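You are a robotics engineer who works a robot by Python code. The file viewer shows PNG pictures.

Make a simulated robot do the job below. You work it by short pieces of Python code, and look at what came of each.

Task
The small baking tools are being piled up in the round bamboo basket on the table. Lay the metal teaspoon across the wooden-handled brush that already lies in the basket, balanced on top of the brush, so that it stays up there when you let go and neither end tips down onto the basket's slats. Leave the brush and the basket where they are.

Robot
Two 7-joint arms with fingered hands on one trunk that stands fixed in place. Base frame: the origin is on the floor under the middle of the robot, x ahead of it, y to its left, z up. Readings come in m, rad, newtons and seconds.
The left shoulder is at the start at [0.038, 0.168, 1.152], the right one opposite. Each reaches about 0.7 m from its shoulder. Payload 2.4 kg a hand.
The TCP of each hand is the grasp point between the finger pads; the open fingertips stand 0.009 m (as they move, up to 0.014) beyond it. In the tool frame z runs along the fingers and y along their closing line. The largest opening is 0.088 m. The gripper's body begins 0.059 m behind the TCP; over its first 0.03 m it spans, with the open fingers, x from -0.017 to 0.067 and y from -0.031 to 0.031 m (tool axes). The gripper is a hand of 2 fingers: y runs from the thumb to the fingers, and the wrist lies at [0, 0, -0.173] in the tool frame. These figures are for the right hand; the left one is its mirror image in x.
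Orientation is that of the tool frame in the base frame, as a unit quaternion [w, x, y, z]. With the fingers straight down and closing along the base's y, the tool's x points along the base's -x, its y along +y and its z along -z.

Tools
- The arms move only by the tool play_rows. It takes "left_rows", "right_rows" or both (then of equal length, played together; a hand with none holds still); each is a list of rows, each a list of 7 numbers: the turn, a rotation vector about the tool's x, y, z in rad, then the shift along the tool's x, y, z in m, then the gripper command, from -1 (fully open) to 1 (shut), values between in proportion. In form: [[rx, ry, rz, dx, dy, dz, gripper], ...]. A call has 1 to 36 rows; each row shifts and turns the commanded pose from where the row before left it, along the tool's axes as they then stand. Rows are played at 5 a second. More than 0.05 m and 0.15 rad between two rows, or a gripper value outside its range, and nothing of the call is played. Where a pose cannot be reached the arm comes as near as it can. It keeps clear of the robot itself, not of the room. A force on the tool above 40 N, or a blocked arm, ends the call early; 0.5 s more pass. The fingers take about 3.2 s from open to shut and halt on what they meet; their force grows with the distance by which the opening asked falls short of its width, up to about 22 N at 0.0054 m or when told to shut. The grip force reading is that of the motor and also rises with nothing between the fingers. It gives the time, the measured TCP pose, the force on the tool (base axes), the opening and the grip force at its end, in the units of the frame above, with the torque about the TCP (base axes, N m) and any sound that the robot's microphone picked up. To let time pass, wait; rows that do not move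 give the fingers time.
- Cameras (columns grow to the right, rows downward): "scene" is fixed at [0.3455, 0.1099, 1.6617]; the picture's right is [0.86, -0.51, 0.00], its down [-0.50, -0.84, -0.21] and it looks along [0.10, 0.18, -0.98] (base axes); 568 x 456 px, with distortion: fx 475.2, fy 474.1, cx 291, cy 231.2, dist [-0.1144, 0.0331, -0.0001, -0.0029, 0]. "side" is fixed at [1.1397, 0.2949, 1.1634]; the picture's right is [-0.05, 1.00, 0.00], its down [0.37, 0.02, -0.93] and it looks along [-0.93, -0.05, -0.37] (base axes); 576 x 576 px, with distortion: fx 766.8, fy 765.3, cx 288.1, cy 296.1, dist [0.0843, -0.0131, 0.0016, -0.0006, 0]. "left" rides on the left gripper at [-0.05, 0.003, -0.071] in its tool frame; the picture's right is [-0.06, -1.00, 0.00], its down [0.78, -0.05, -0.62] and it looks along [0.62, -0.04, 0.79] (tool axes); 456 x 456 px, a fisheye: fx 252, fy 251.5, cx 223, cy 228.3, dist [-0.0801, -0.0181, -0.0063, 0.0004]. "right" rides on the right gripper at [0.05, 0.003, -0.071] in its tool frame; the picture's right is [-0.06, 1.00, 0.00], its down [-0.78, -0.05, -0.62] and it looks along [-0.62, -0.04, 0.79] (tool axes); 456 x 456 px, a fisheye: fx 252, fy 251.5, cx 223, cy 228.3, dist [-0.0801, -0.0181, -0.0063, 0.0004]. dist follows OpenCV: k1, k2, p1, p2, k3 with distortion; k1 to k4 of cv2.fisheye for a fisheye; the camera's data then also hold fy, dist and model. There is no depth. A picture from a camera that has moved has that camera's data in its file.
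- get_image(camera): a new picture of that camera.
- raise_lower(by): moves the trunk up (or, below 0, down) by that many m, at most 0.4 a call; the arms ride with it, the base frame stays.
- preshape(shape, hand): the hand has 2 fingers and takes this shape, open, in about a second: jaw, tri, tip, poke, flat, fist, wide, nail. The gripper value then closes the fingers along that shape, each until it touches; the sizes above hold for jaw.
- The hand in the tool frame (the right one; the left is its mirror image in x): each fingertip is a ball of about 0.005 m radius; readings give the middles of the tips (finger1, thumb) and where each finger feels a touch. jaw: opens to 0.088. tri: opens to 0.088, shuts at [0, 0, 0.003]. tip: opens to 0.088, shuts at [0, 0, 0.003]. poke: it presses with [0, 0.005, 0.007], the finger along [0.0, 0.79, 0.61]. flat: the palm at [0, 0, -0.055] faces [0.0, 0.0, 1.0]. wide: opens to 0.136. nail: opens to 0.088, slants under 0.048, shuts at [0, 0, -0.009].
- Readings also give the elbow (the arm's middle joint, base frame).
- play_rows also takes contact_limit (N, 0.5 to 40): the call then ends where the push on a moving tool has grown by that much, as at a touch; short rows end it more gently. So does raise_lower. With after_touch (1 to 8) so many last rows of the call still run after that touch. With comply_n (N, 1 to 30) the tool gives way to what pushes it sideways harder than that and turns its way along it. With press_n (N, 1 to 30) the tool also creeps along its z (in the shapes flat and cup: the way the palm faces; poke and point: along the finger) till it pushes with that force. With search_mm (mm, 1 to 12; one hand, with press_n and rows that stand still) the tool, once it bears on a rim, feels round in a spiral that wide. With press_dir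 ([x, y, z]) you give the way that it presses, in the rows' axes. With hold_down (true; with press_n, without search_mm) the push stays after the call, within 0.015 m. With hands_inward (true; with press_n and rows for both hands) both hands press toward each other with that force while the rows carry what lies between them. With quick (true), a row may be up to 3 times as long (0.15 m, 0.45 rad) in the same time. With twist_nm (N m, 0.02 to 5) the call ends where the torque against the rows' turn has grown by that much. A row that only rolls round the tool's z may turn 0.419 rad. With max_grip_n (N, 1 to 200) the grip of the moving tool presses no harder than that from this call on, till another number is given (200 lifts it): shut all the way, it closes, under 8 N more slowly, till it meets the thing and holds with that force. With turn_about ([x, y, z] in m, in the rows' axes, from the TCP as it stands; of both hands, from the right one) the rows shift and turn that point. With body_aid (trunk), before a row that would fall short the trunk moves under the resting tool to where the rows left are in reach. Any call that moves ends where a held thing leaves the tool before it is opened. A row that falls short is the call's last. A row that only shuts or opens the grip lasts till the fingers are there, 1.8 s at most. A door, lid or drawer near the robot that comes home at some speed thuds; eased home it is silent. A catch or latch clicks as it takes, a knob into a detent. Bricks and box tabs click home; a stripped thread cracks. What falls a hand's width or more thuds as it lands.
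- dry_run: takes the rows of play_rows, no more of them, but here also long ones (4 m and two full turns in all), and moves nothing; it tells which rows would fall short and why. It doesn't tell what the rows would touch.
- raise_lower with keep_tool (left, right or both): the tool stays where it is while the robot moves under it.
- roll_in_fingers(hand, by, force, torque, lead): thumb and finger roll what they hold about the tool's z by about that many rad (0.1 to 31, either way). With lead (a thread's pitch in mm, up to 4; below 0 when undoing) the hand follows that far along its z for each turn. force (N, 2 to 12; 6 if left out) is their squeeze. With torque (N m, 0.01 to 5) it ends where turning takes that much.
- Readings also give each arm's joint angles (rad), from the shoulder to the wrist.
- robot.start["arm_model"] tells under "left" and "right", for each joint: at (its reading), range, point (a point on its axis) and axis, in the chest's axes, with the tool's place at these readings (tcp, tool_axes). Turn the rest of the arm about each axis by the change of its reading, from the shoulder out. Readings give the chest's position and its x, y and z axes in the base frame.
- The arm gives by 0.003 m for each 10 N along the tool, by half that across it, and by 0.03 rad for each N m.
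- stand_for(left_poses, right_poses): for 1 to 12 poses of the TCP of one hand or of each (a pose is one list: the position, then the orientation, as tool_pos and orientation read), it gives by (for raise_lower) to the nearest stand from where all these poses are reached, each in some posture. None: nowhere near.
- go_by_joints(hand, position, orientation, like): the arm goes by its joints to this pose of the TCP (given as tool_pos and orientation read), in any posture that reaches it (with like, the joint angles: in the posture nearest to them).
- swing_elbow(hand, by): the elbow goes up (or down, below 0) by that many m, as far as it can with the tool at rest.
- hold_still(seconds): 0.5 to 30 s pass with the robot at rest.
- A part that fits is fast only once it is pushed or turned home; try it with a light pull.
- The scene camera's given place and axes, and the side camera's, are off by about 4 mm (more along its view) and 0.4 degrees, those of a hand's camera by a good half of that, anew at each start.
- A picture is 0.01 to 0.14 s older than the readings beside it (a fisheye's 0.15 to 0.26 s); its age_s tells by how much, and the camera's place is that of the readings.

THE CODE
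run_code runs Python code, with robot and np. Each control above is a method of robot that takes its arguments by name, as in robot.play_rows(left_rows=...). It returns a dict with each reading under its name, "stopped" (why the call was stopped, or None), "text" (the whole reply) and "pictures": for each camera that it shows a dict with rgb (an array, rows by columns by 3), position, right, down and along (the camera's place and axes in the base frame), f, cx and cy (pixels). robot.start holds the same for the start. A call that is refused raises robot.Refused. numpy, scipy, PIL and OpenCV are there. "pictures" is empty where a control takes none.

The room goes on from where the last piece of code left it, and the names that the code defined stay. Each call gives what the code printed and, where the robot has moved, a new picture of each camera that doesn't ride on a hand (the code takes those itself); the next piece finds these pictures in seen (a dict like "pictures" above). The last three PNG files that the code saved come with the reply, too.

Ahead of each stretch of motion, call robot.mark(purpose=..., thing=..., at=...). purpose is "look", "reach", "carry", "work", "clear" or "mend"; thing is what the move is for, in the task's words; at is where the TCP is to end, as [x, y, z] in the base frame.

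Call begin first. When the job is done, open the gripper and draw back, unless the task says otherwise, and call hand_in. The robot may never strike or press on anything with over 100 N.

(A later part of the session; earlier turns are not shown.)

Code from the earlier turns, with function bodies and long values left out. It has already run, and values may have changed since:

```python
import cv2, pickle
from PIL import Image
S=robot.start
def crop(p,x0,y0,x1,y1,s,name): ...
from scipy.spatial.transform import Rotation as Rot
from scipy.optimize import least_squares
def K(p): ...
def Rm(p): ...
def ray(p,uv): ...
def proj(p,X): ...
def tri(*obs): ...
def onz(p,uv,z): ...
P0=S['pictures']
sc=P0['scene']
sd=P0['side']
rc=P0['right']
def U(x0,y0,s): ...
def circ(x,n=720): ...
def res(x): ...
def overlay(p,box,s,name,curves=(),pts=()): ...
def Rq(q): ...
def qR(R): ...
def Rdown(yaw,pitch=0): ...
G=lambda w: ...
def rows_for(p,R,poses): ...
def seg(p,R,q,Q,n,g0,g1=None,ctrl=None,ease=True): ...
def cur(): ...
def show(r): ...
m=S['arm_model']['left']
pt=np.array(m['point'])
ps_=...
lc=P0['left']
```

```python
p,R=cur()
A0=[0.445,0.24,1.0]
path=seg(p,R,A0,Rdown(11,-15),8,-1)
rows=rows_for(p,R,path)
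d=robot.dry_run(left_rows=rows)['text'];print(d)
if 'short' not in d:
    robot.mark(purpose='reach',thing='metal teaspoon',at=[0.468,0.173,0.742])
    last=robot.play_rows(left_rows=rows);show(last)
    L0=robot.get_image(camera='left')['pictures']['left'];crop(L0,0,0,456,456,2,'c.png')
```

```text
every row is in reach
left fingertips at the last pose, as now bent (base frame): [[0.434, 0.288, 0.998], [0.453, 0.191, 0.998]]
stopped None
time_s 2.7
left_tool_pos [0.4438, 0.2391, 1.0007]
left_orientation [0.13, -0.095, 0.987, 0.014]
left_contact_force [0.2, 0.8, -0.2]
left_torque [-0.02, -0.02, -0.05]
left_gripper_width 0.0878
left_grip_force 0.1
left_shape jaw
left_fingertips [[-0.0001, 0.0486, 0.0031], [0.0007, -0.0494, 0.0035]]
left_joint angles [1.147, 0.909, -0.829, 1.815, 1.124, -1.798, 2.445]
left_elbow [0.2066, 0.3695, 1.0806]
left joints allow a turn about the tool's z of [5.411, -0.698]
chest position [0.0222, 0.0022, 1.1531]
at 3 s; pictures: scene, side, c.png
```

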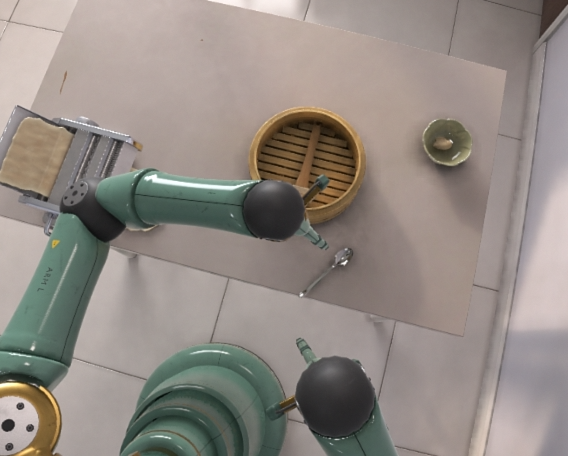

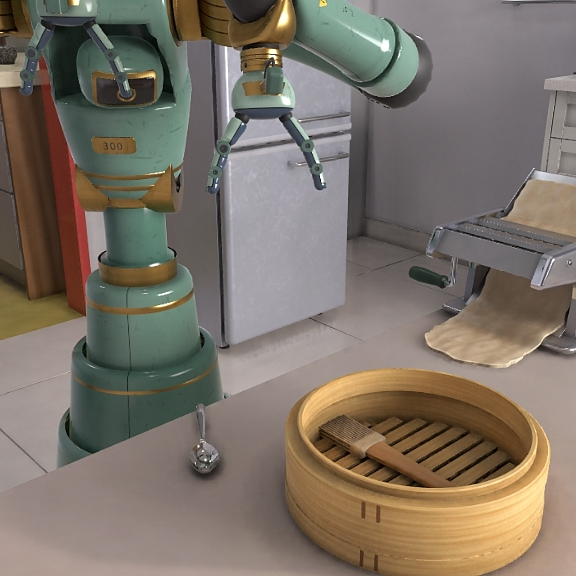

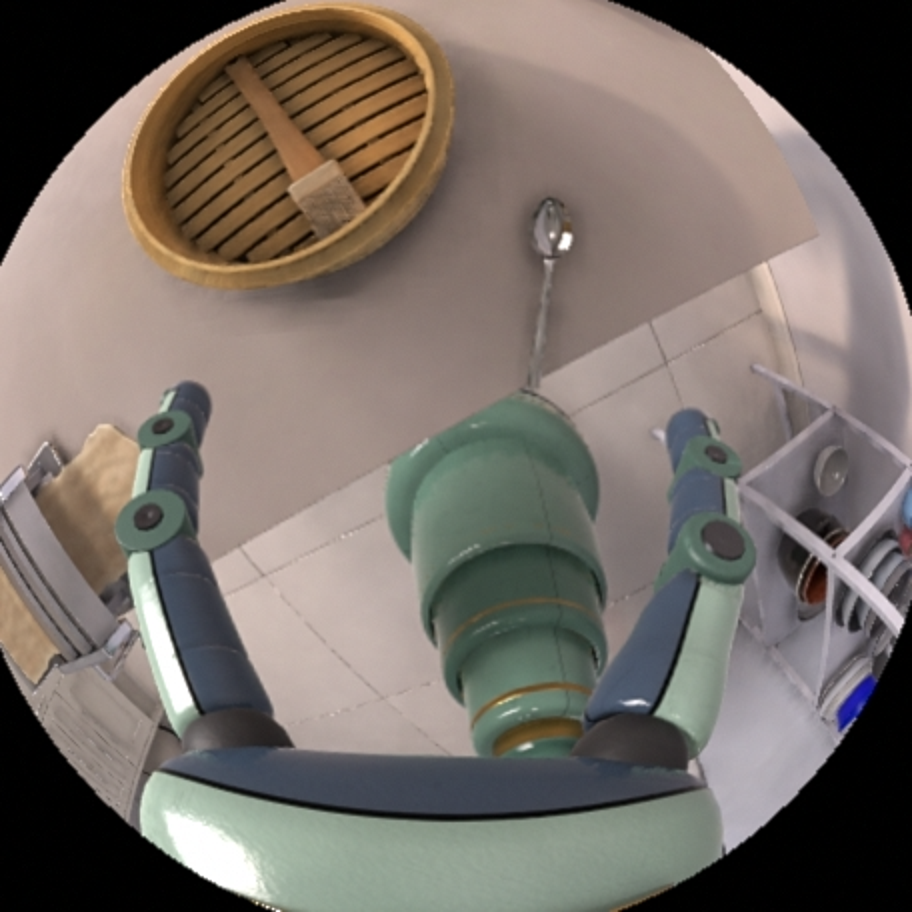

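```python
seen0=dict(seen);last0=last
robot.mark(purpose='reach',thing='metal teaspoon',at=[0.468,0.173,0.742])
last=robot.raise_lower(by=-0.18);show(last);print(last['right_tool_pos'],last['chest axes'])
L1=robot.get_image(camera='left')['pictures']['left'];crop(L1,0,0,456,456,2,'a.png')
R1=robot.get_image(camera='right')['pictures']['right'];crop(R1,0,0,456,456,2,'b.png')
```

```text
stopped None
time_s 5.4
left_tool_pos [0.4434, 0.2399, 0.8224]
left_orientation [0.129, -0.095, 0.987, 0.013]
left_contact_force [-0.6, -0.3, -0.4]
left_torque [0.0, 0.0, -0.01]
left_gripper_width 0.0878
left_grip_force 0.1
left_shape jaw
left_fingertips [[-0.0001, 0.0486, 0.0031], [0.0007, -0.0494, 0.0035]]
left_joint angles [1.0, 0.812, -0.469, 1.96, 0.991, -2.014, 2.402]
left_elbow [0.2265, 0.3563, 0.8552]
chest position [0.05, 0.0011, 0.9736]
[0.3558, 0.0437, 0.8934] [[0.9825, -0.0002, -0.1865], [0.0, 1.0, -0.0011], [0.1865, 0.0011, 0.9825]]
at 6 s; pictures: scene, side, a.png, b.png
```

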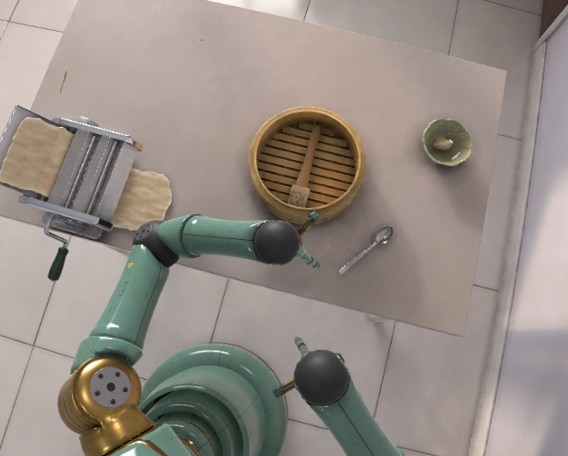

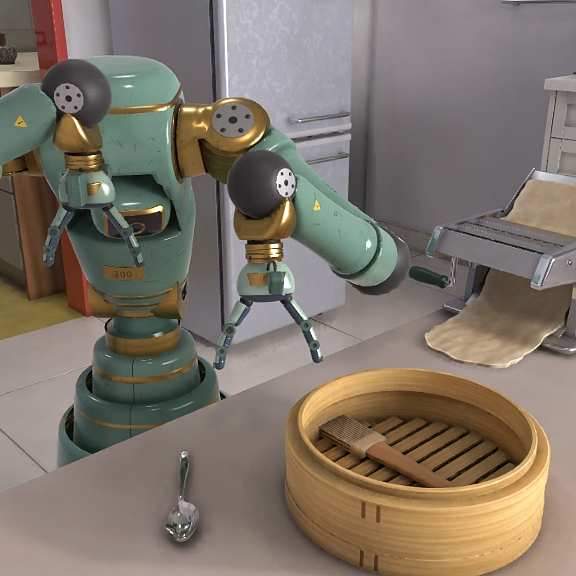

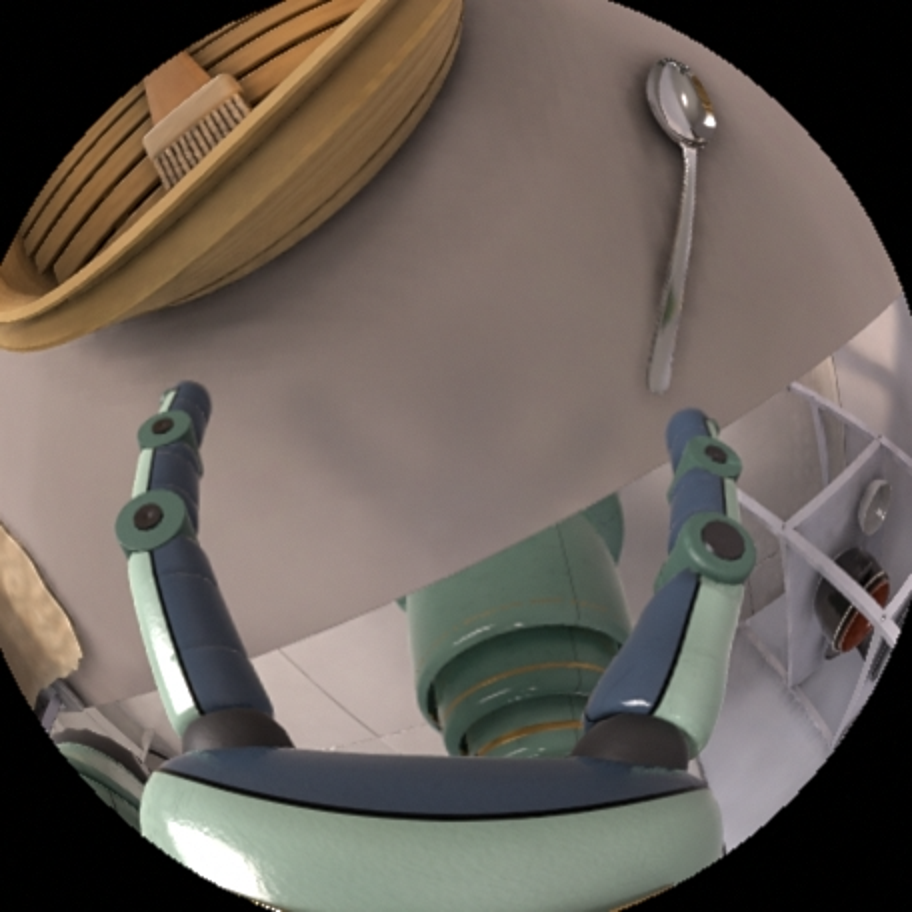

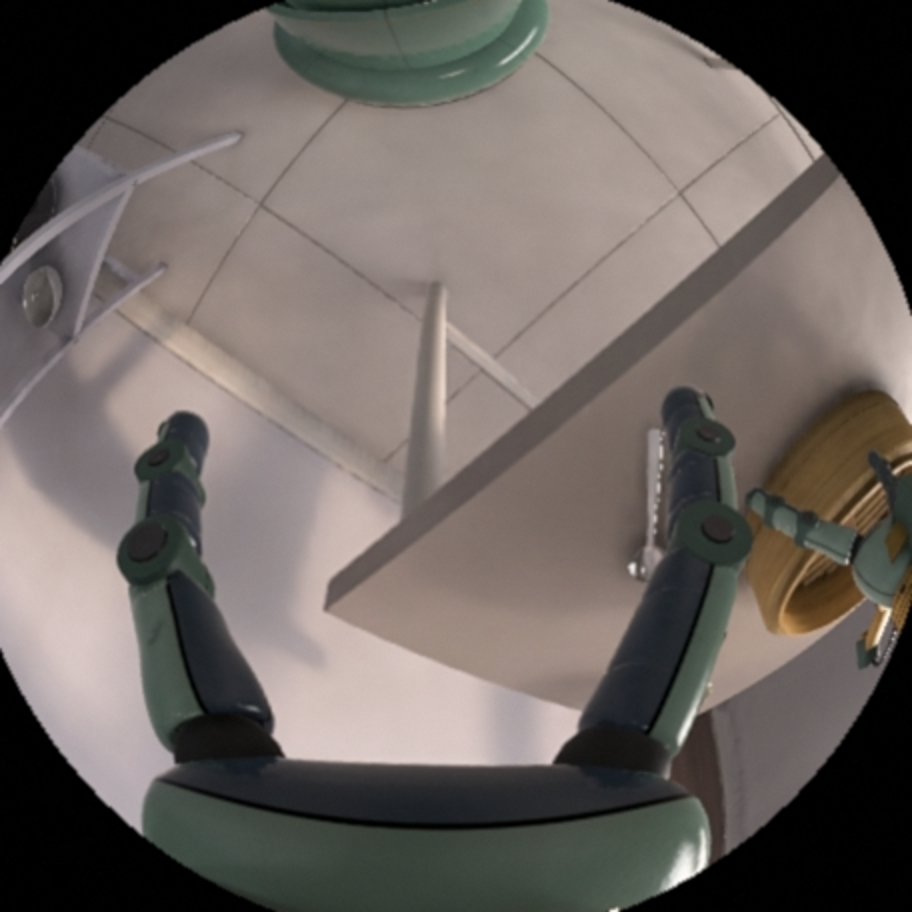

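```python
print(last['text'])
def avg(cam,n=4):
    ps=[robot.get_image(camera=cam)['pictures'][cam] for _ in range(n)]
    p=dict(ps[-1]);p['rgb']=np.mean([q['rgb'].astype(float) for q in ps],0).round().astype(np.uint8);return p
last1=last
sc1=avg('scene');sd1=avg('side');L1b=avg('left')
print(np.abs(L1b['rgb'].astype(float)-L1['rgb'])[20:200,310:370].max())
L1=L1b
crop(sc1,330,215,410,285,12,'a.png')
crop(sd1,145,445,220,550,9,'b.png')
crop(L1,290,20,390,205,6,'c.png')
```

```text
time_s: 5.4
left_tool_pos: [0.4434, 0.2399, 0.8224]
left_orientation: [0.129, -0.095, 0.987, 0.013]
left_contact_force: [-0.6, -0.3, -0.4]
left_torque: [0.0, 0.0, -0.01]
left_gripper_width: 0.0878
left_grip_force: 0.1
left_shape: jaw
left_fingertips: [[-0.0001, 0.0486, 0.0031], [0.0007, -0.0494, 0.0035]]
left_joint angles: [1.0, 0.812, -0.469, 1.96, 0.991, -2.014, 2.402]
left_elbow: [0.2265, 0.3563, 0.8552]
right_tool_pos: [0.3558, 0.0437, 0.8934]
right_orientation: [0.0, 0.0, 1.0, -0.002]
right_contact_force: [-0.4, 0.3, 0.5]
right_torque: [0.0, 0.02, -0.04]
right_gripper_width: 0.0876
right_grip_force: 0.1
right_shape: jaw
right_fingertips: [[-0.0004, 0.0493, 0.0047], [0.0001, -0.0498, 0.0024]]
right_joint angles: [1.674, 0.148, -1.124, 1.794, 1.585, -2.016, 0.058]
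right_elbow: [0.339, -0.1829, 0.9618]
trunk travel left (down, up): [-0.202, 0.648]
chest position: [0.05, 0.0011, 0.9736]
chest axes: [[0.9825, -0.0002, -0.1865], [0.0, 1.0, -0.0011], [0.1865, 0.0011, 0.9825]]
214.0
at 6 s; pictures: a.png, b.png, c.png
```

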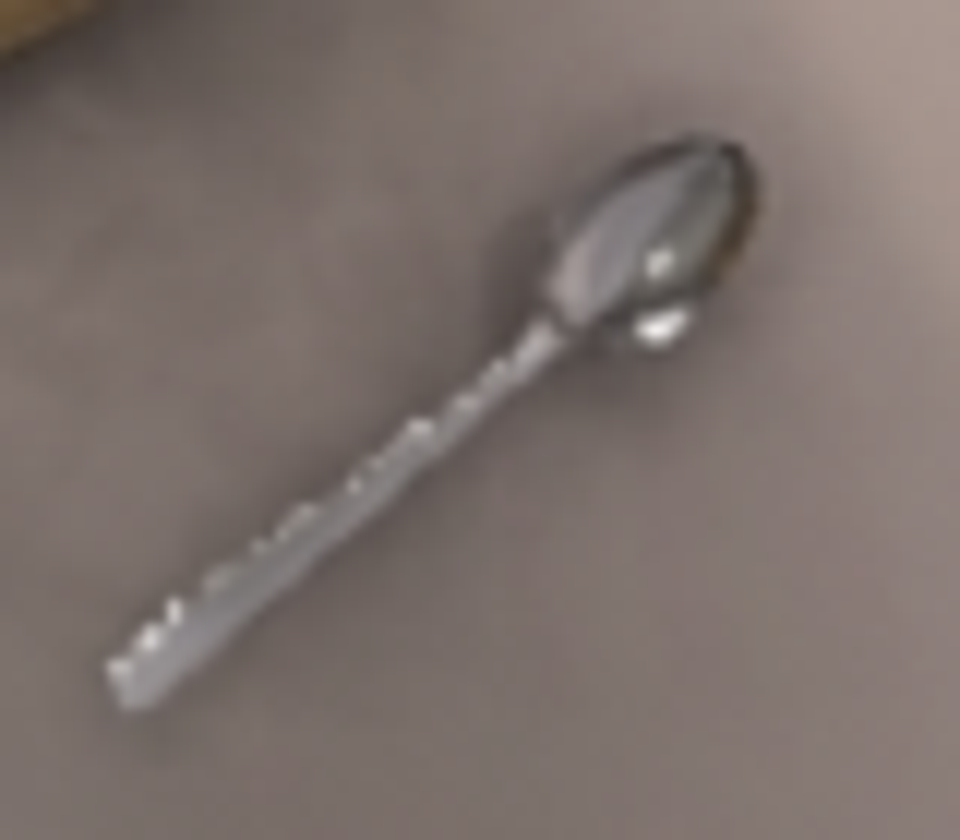

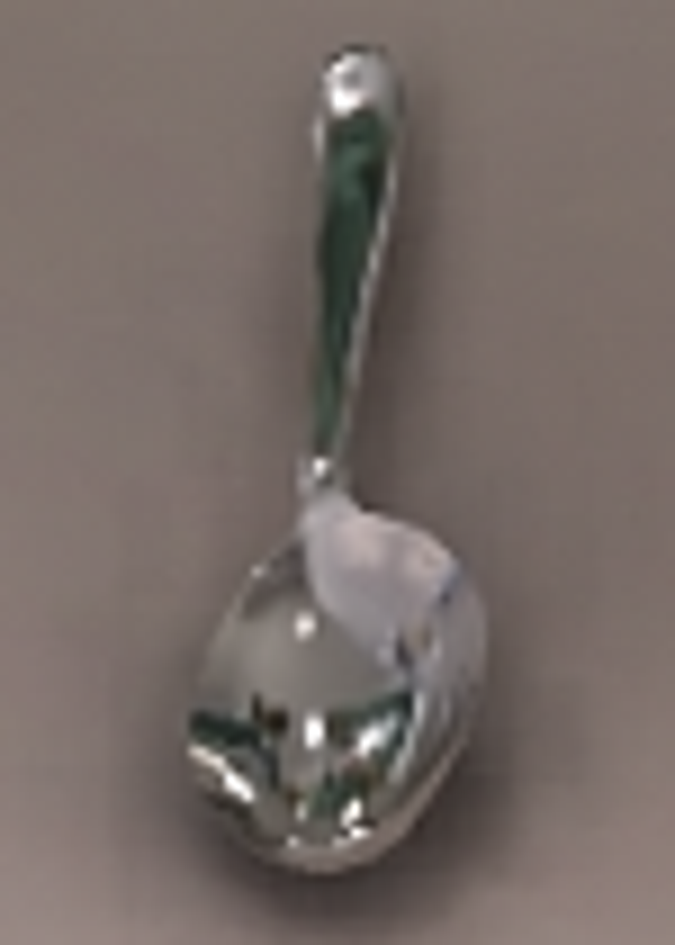

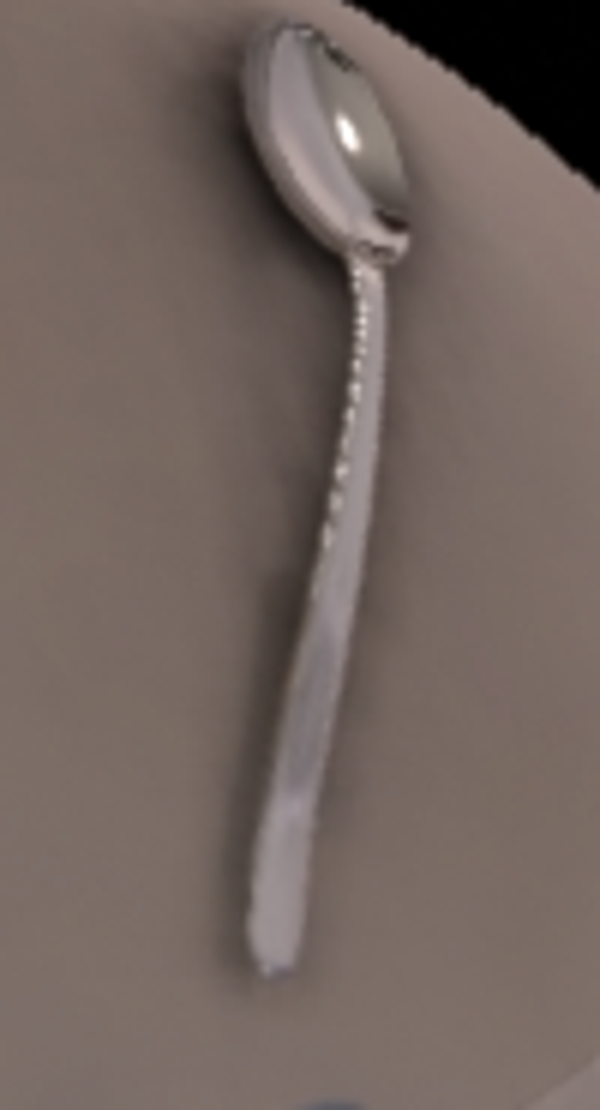

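```python
import time
ims=[]
for i in range(5):
    r=robot.get_image(camera='left');ims.append(r['pictures']['left']['rgb'][20:205,305:370]);time.sleep(0.4)
print([float(np.abs(ims[i].astype(float)-ims[i-1]).max()) for i in range(1,5)])
Image.fromarray(np.hstack(ims)).resize((325*4,185*4),Image.BICUBIC).save('a.png')
```

```text
[7.0, 13.0, 13.0, 12.0]
at 6 s; pictures: a.png
```

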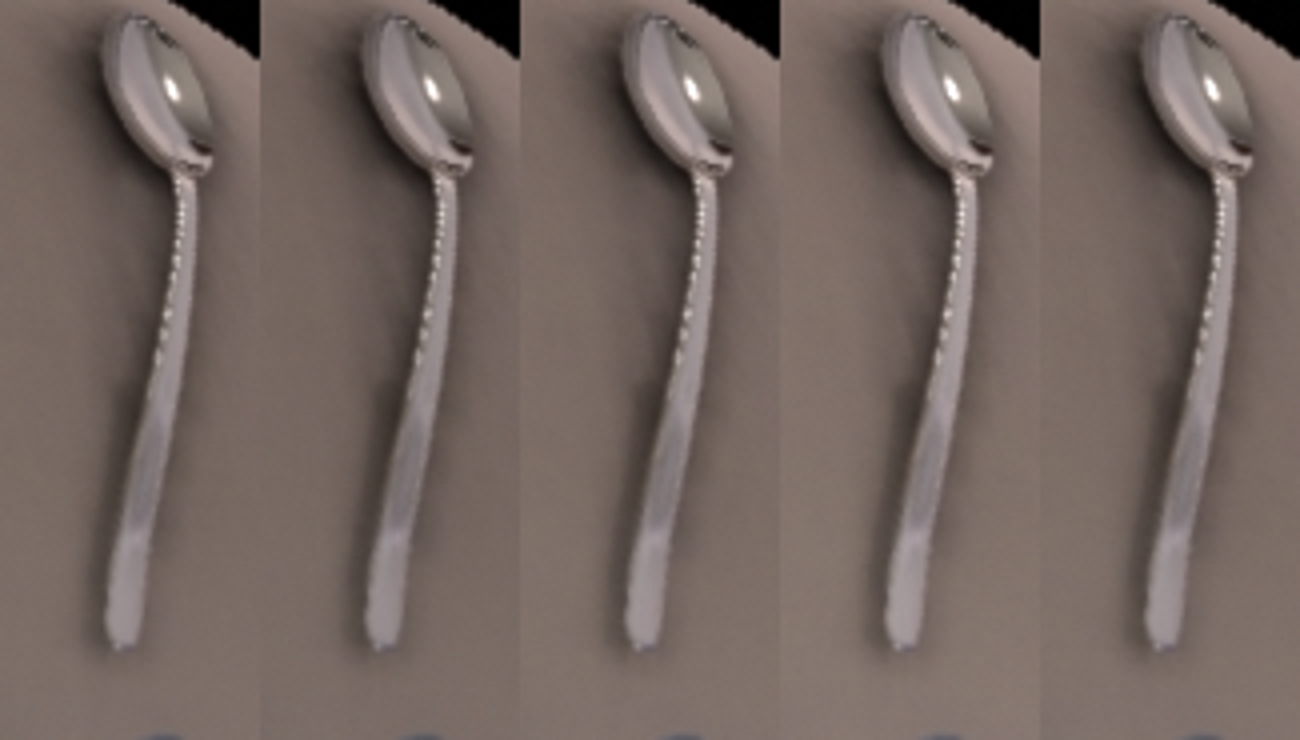

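```python
a=U(330,215,12);b=U(145,445,9);c=U(290,20,6)
for n,(pa,pb,pc) in dict(end=((116,695),(362,48),(272,976)),neck=((558,318),(322,500),(366,255)),tip=((742,148),(318,875),(283,20))).items():
    print(n,tri((sc1,a(*pa)),(sd1,b(*pb))),tri((sc1,a(*pa)),(L1,c(*pc))),tri((sd1,b(*pb)),(L1,c(*pc))))
crop(L1,60,15,140,105,11,'a.png')
crop(L0,100,20,195,130,9,'b.png')
crop(sd1,200,300,340,380,8,'c.png')
```

```text
end (array([0.484 , 0.1579, 0.7345]), [0.0006, 0.0006]) (array([0.4703, 0.1615, 0.7518]), [0.0115, 0.0115]) (array([0.4575, 0.1501, 0.7183]), [0.002, 0.002])
neck (array([0.5781, 0.1725, 0.7447]), [0.0015, 0.0015]) (array([0.5722, 0.1706, 0.7352]), [0.0087, 0.0087]) (array([0.5641, 0.1675, 0.7341]), [0.0003, 0.0003])
tip (array([0.6226, 0.1809, 0.737 ]), [0.0024, 0.0024]) (array([0.6232, 0.1809, 0.7212]), [0.0049, 0.0049]) (array([0.6137, 0.1784, 0.7283]), [0.0021, 0.0021])
at 6 s; pictures: a.png, b.png, c.png
```

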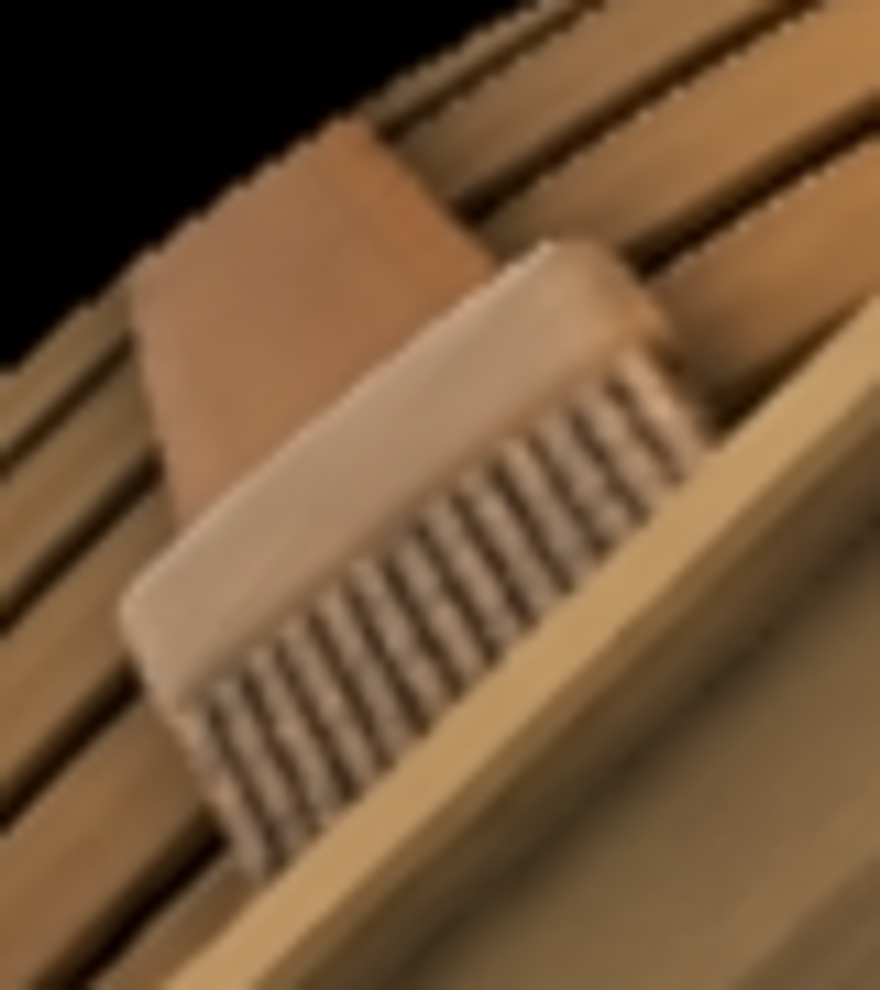

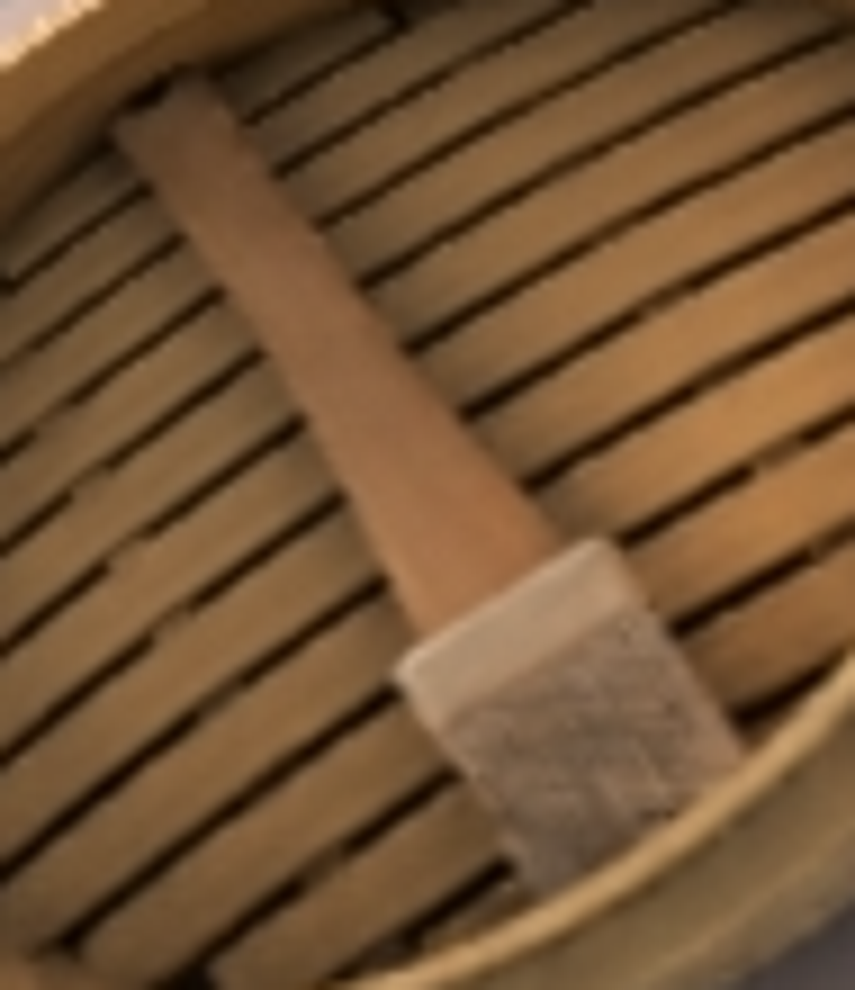

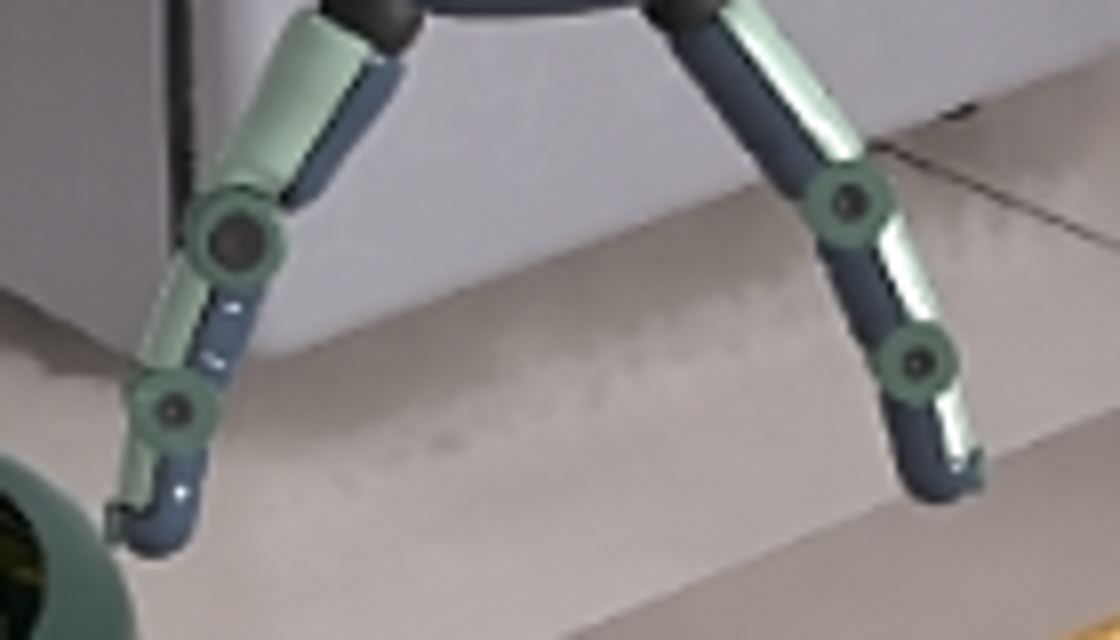

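```python
last=robot.hold_still(seconds=1.0);show(last);last1=last
sc1=avg('scene');sd1=avg('side');L1=avg('left')
crop(sc1,330,215,410,285,12,'a.png')
crop(sd1,145,445,220,550,9,'b.png')
crop(L1,280,10,380,195,6,'c.png')
```

```text
stopped None
time_s 6.8
left_tool_pos [0.441, 0.2397, 0.8204]
left_orientation [0.129, -0.095, 0.987, 0.013]
left_contact_force [-0.3, -0.5, 0.8]
left_mean force [0.0, -0.03, 0.36]
left_torque [0.01, 0.0, 0.0]
left_gripper_width 0.0878
left_grip_force 0.1
left_shape jaw
left_fingertips [[-0.0001, 0.0486, 0.0031], [0.0007, -0.0494, 0.0035]]
left_joint angles [1.0, 0.813, -0.468, 1.962, 0.993, -2.014, 2.402]
left_elbow [0.2208, 0.3533, 0.8551]
chest position [0.0501, 0.0011, 0.9735]
at 7 s; pictures: scene, side, a.png, b.png, c.png
```

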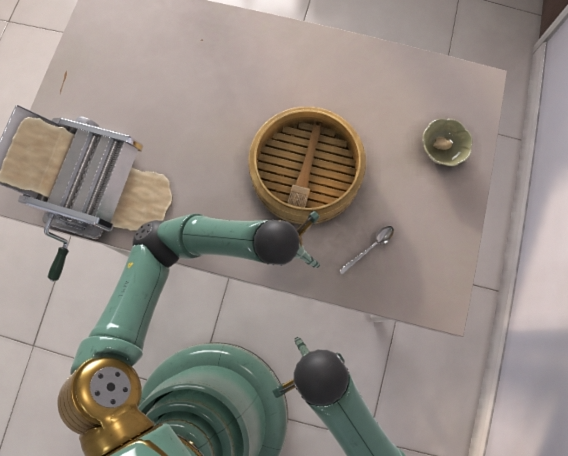

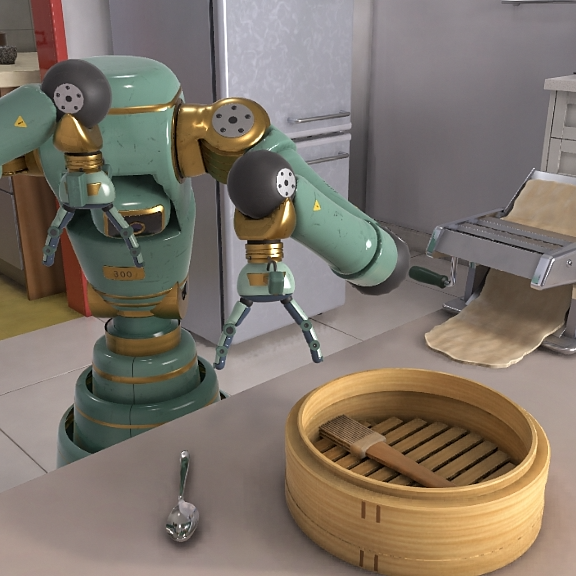

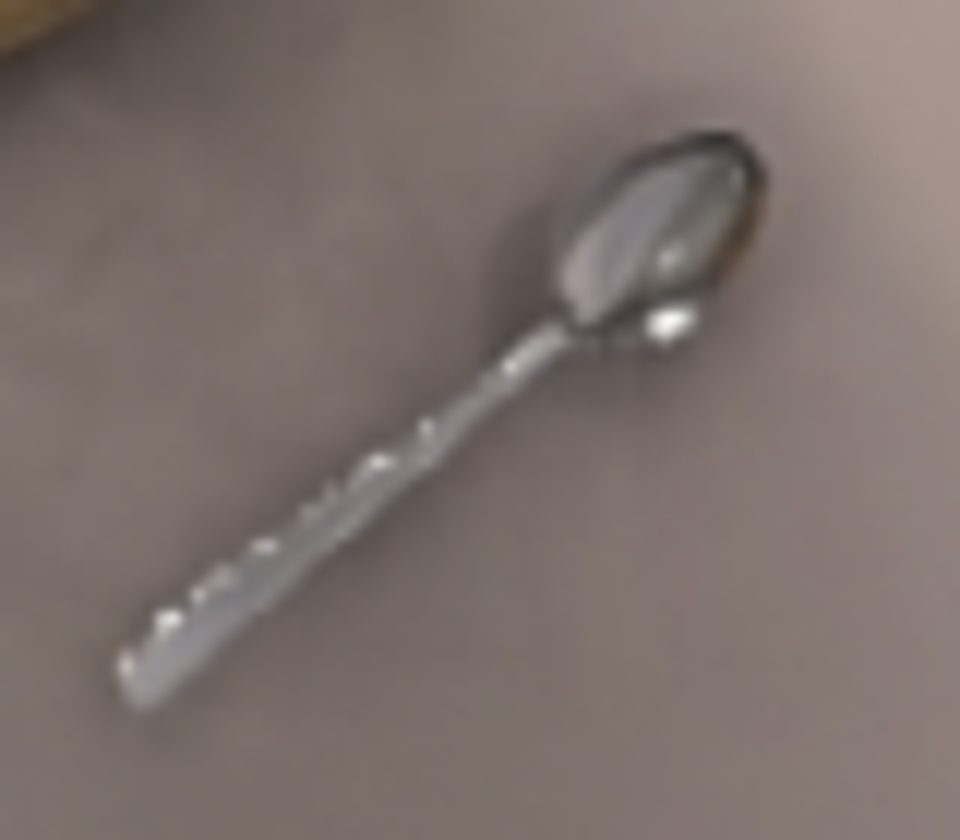

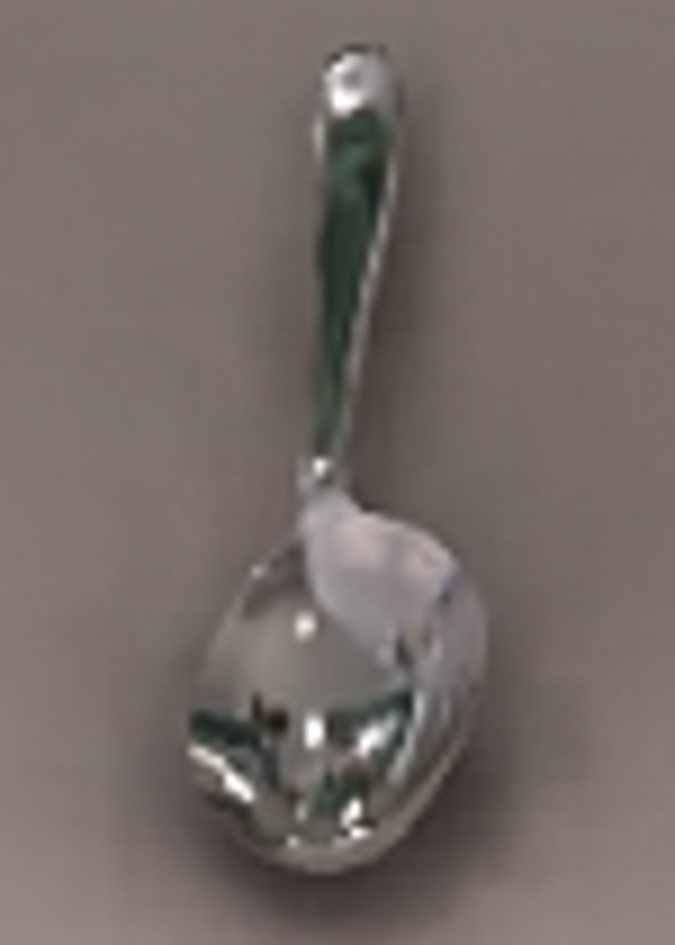

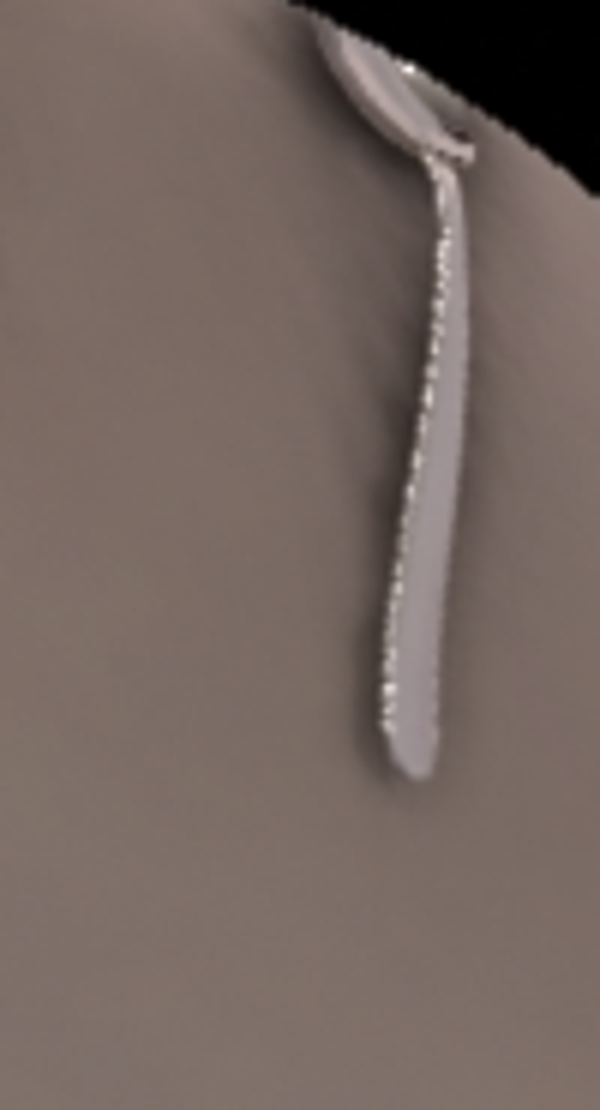

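```python
a=U(330,215,12);b=U(145,445,9);c=U(280,10,6)
for n,(pa,pb,pc) in dict(end=((122,695),(362,48),(415,780)),neck=((568,322),(322,500),(440,158))).items():
    print(n,tri((sc1,a(*pa)),(sd1,b(*pb))),tri((sc1,a(*pa)),(L1,c(*pc))),tri((sd1,b(*pb)),(L1,c(*pc))))
print(tri((sc1,a(752,145)),(sd1,b(318,875))))
def tips(r,h='left'): return np.array(r[h+'_tool_pos'])+Rq(r[h+'_orientation']).apply(r[h+'_fingertips'])
T=tips(last)
overlay(sd1,(200,300,340,380),8,'a.png',pts=T)
overlay(L1,(50,170,400,290),3,'b.png',pts=T)
crop(L1,50,5,140,105,10,'c.png')
p,R=cur();print(L1['position'],p+R.apply([-.05,.003,-.071]),R.inv().apply(L1['position']-p))
```

```text
end (array([0.4847, 0.1578, 0.7349]), [0.0002, 0.0002]) (array([0.4892, 0.1578, 0.737 ]), [0.0048, 0.0048]) (array([0.4936, 0.1594, 0.7407]), [0.0, 0.0])
neck (array([0.5789, 0.1718, 0.7452]), [0.0007, 0.0007]) (array([0.5795, 0.175 , 0.7572]), [0.0049, 0.0049]) (array([0.5883, 0.1739, 0.7517]), [0.0009, 0.0009])
(array([0.624 , 0.1808, 0.738 ]), [0.002, 0.002])
[0.4714 0.2499 0.9036] [0.46995634 0.2482914  0.90187219] [-0.05211007  0.00430544 -0.07222496]
at 7 s; pictures: a.png, b.png, c.png
```

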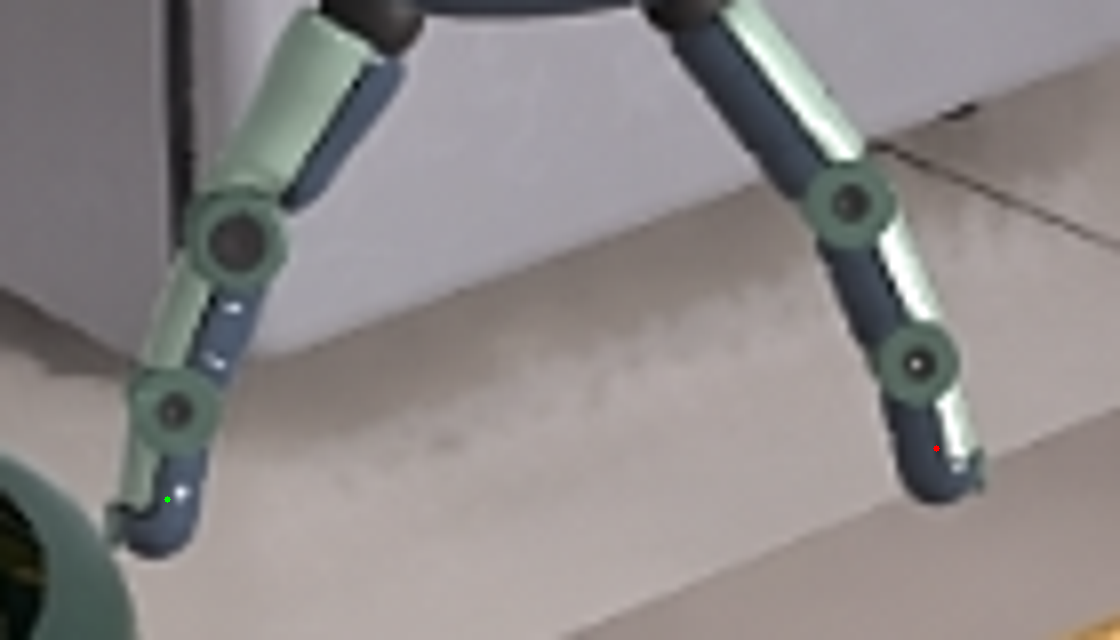

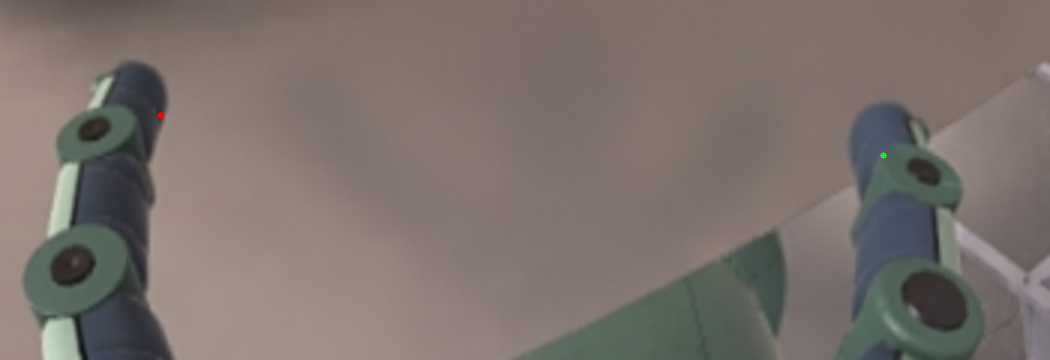

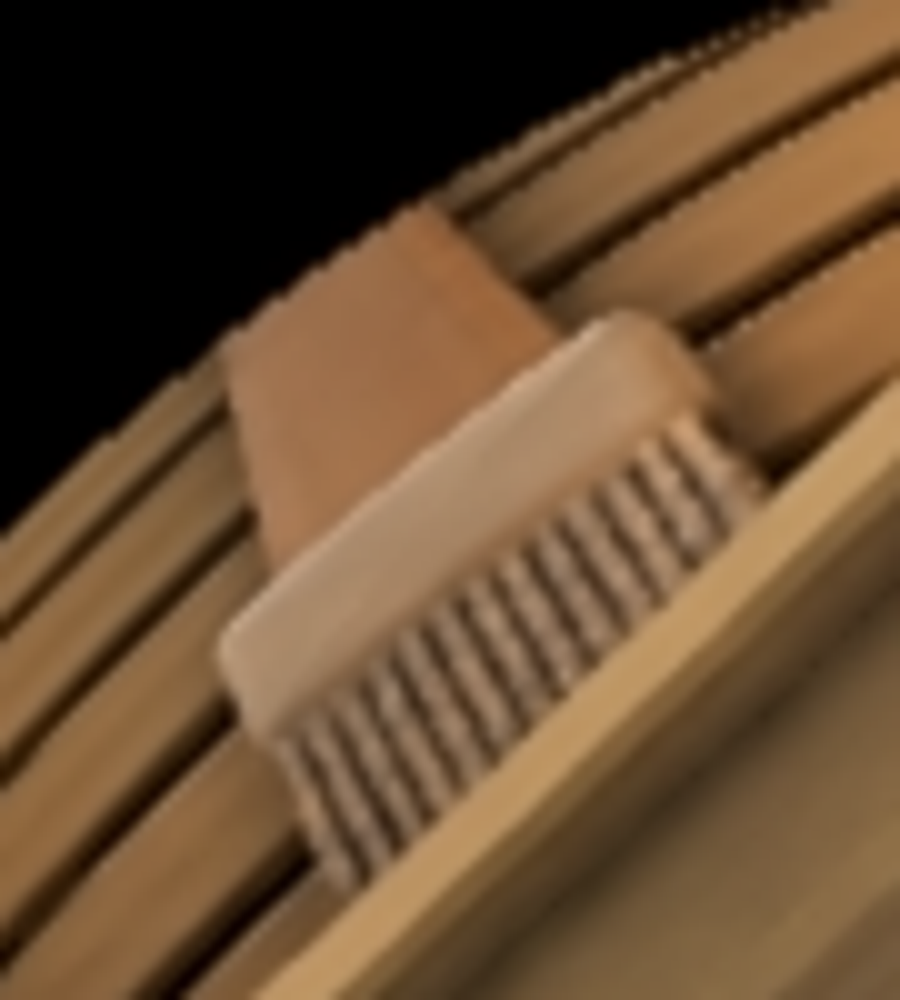

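```python
def ortho(M):
    u,_,v=np.linalg.svd(M);return u@v
# nominal camera-in-tool rotation from several readings
Rct=Rot.concatenate([Rq(r_['left_orientation']).inv()*Rot.from_matrix(ortho(Rm(p_))) for r_,p_ in((S,P0['left']),(last0,L0),(last1,L1))]).mean()
tct=np.array([-.0503,.003,-.071])
def toolpose(p):
    R=Rot.from_matrix(ortho(Rm(p)))*Rct.inv();return np.array(p['position'])-R.apply(tct),R
def corr(p,e):
    q=dict(p);M=ortho(Rm(p));q['position']=np.array(p['position'])+M@e[:3];M=M@Rot.from_rotvec(e[3:]).as_matrix()
    q['right'],q['down'],q['along']=M.T;return q
CI=dict(sc=0,sd=1,L=2,R=3)
a0=U(290,235,12);b0=U(170,395,11);c0=U(280,110,6);a1=U(330,215,12);b1=U(145,445,9);c1=U(280,10,6)
sb=U(275,110,9);db=U(305,400,7);l0=U(100,20,9);l1=U(50,5,10);h=U(0,0,2)
feat={
'end0':[('sc',sc,a0(115,738)),('sd',sd,b0(335,92)),('R',rc,c0(82,62))],
'neck0':[('sc',sc,a0(550,350)),('sd',sd,b0(360,520)),('R',rc,c0(130,358)),('L',L0,h(550,259))],
'tip0':[('sc',sc,a0(738,168)),('sd',sd,b0(380,860)),('R',rc,c0(145,495)),('L',L0,h(551,198))],
'end1':[('sc',sc1,a1(122,695)),('sd',sd1,b1(362,48)),('L',L1,c1(415,780))],
'neck1':[('sc',sc1,a1(568,322)),('sd',sd1,b1(322,505)),('L',L1,c1(440,158))],
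'corner':[('sc',sc,(464,335)),('R',rc,h(356,468)),('R',R1,h(326,609)),('L',L0,h(819,235))],
'fL':[('sc',sc,sb(160,675)),('sd',sd,db(562,262)),('L',L0,l0(398,665)),('L',L1,l1(222,645))],
'fR':[('sc',sc,sb(312,708)),('sd',sd,db(400,350)),('L',L0,l0(598,538)),('L',L1,l1(625,312))],
'fL2':[('sc',sc,sb(150,728)),('sd',sd,db(490,222)),('L',L0,l0(438,728)),('L',L1,l1(265,738))],
'fR2':[('sc',sc,sb(302,762)),('sd',sd,db(322,312)),('L',L0,l0(638,602)),('L',L1,l1(680,400))],
'hole':[('sc',sc,sb(384,120)),('L',L0,l0(152,92)),('R',rc,c0(693,692))],
}
def tipsC(p,ft): t,R=toolpose(p);return t+R.apply(ft)
ft=last1['left_fingertips'];T1=tipsC(L1,ft);T0=tipsC(L0,ft)
s8=U(200,300,8);l3=U(50,170,3)
known=[('sd',sd1,s8(936,468),T1[0]),('sd',sd1,s8(158,522),T1[1]),('L',L1,l3(135,93),T1[0]),('L',L1,l3(882,135),T1[1])]
def bundle():
    names=list(feat);X0=np.concatenate([tri(*[(p,uv) for _,p,uv in feat[n]])[0] for n in names])
    sig=np.array([[.003,.003,.006]+[.005]*3]*2+[[.0017,.0017,.003]+[.003]*3]*2)
    def res(x):
        E=x[:24].reshape(4,6);o=list((E/sig).ravel())
        for i,n in enumerate(names):
            for k,p,uv in feat[n]: o+=list((proj(corr(p,E[CI[k]]),x[24+3*i:27+3*i])[0]-uv)/0.7)
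        for k,p,uv,X in known: o+=list((proj(corr(p,E[CI[k]]),X)[0]-uv)/1.0)
        return o
    f=least_squares(res,np.r_[np.zeros(24),X0],x_scale=.003,loss='soft_l1')
    E=f.x[:24].reshape(4,6);print(np.round(E*1000,1),'rms',np.sqrt(np.mean(f.fun[24:]**2)),np.abs(f.fun).max())
    P={n:f.x[24+3*i:27+3*i] for i,n in enumerate(names)}
    for n in P: print(n,P[n].round(4))
    return E,P
E,PT=bundle()
C=lambda k,p:corr(p,E[CI[k]])
e=PT['end1'];d=PT['neck1']-e;d[2]=0;d/=np.linalg.norm(d);n=np.array([-d[1],d[0],0]);print('yaw',np.degrees(np.arctan2(d[1],d[0])))
for q in[(415,778),(410,730),(412,650),(421,570),(431,500),(441,420),(447,340),(451,260),(449,200),(440,158)]:
    o,v=ray(C('L',L1),c1(*q));X=o+v*((e-o)@n)/(v@n);print(q,round((X-e)@d,4),round(X[2],4))
```

```text
[[ 1.5 -1.3 -0.5  6.2  3.6  8.4]
 [ 0.7 -1.   7.4  2.8  0.6 -0.4]
 [ 1.3  2.1  1.9  3.3 -3.2 -1.3]
 [ 1.6  0.9 -1.7 -1.1  1.4 -0.2]] rms 0.5503083116443276 2.3512758352419336
end0 [0.3981 0.1614 0.7443]
neck0 [0.4899 0.1784 0.7533]
tip0 [0.5344 0.1876 0.749 ]
end1 [0.4908 0.161  0.7446]
neck1 [0.5839 0.1749 0.754 ]
corner [ 0.6317 -0.0679  0.7422]
fL [0.4992 0.3548 0.7704]
fR [0.5231 0.331  0.7708]
fL2 [0.4907 0.3457 0.7713]
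fR2 [0.5142 0.3222 0.7711]
hole [0.6102 0.4394 0.774 ]
yaw 8.47852692542598
(415, 778) 0.0003 0.7449
(410, 730) 0.0063 0.7422
(412, 650) 0.0168 0.7407
(421, 570) 0.0277 0.7417
(431, 500) 0.0375 0.7436
(441, 420) 0.0491 0.7462
(447, 340) 0.0614 0.7486
(451, 260) 0.0746 0.7517
(449, 200) 0.0855 0.7536
(440, 158) 0.0944 0.7534
at 7 s; pictures: none, as the robot has not moved
```

```python
from scipy.ndimage import gaussian_filter
fc=np.mean([PT[k] for k in('fL','fR','fL2','fR2')],0)
u=PT['hole']-fc;u[2]=0;u/=np.linalg.norm(u);w=np.array([u[1],-u[0],0]);print(fc,np.degrees(np.arctan2(u[1],u[0])))
def warp(p,o,ex,ey,xr,yr,z,res):
    xs=np.arange(*xr,res);ys=np.arange(yr[1],yr[0],-res);X,Y=np.meshgrid(xs,ys)
    P=np.array(o)+X[...,None]*ex+Y[...,None]*ey
    if z is not None: P[...,2]=z(X,Y) if callable(z) else z
    uv=proj(p,P.reshape(-1,3)).reshape(*X.shape,2).astype(np.float32)
    return cv2.remap(p['rgb'],uv[...,0],uv[...,1],cv2.INTER_CUBIC)
def hp(im): g=im.astype(float).mean(2);g=gaussian_filter(g,1)-gaussian_filter(g,8);return g/np.linalg.norm(g)
cams=dict(sc=C('sc',sc1),sd=C('sd',sd1),L0=C('L',L0),L1=C('L',L1))
for z in np.arange(.748,.770,.001):
    W={k:hp(warp(p,fc,w,u,(-.07,-.032),(0.0,.03),z,.0005)) for k,p in cams.items()}
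    print(round(z,3),[round(float((W[a]*W[b]).sum()),2) for a,b in(('sc','sd'),('L0','sd'),('L1','sd'),('L0','L1'),('sc','L1'))])
Image.fromarray(np.hstack([warp(cams[k],fc,w,u,(-.11,.11),(-.07,.16),.759,.0004) for k in('sd','L0')])).save('a.png')
Image.fromarray(np.hstack([warp(cams[k],fc,w,u,(-.03,.03),(-.06,.15),.770,.0002) for k in cams])).save('b.png')
```

```text
[0.50681254 0.33840799 0.77089709] 44.32464072697438
0.748 [-0.37, -0.33, 0.49, -0.36, -0.37]
0.749 [-0.35, -0.32, 0.88, -0.4, -0.41]
0.75 [-0.19, -0.18, 0.39, -0.45, -0.46]
0.751 [-0.04, -0.05, -0.23, -0.5, -0.52]
0.752 [0.03, 0.02, -0.32, -0.53, -0.55]
0.753 [-0.09, -0.05, -0.13, -0.51, -0.53]
0.754 [-0.35, -0.29, 0.05, -0.42, -0.45]
0.755 [-0.56, -0.55, 0.03, -0.24, -0.29]
0.756 [-0.35, -0.45, -0.29, -0.0, -0.06]
0.757 [0.25, 0.13, -0.56, 0.25, 0.19]
0.758 [0.81, 0.76, -0.07, 0.48, 0.41]
0.759 [0.91, 0.94, 0.75, 0.66, 0.6]
0.76 [0.5, 0.54, 0.88, 0.82, 0.76]
0.761 [-0.06, -0.03, 0.19, 0.92, 0.88]
0.762 [-0.43, -0.4, -0.39, 0.97, 0.95]
0.763 [-0.48, -0.44, -0.42, 0.95, 0.95]
0.764 [-0.26, -0.25, -0.13, 0.86, 0.88]
0.765 [-0.05, -0.08, 0.02, 0.69, 0.74]
0.766 [0.03, 0.0, -0.11, 0.44, 0.51]
0.767 [-0.09, -0.08, -0.36, 0.17, 0.25]
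0.768 [-0.35, -0.33, -0.02, -0.03, 0.05]
0.769 [-0.41, -0.46, 0.76, -0.16, -0.09]
0.77 [-0.0, -0.08, 0.8, -0.25, -0.19]
at 7 s; pictures: a.png, b.png
```

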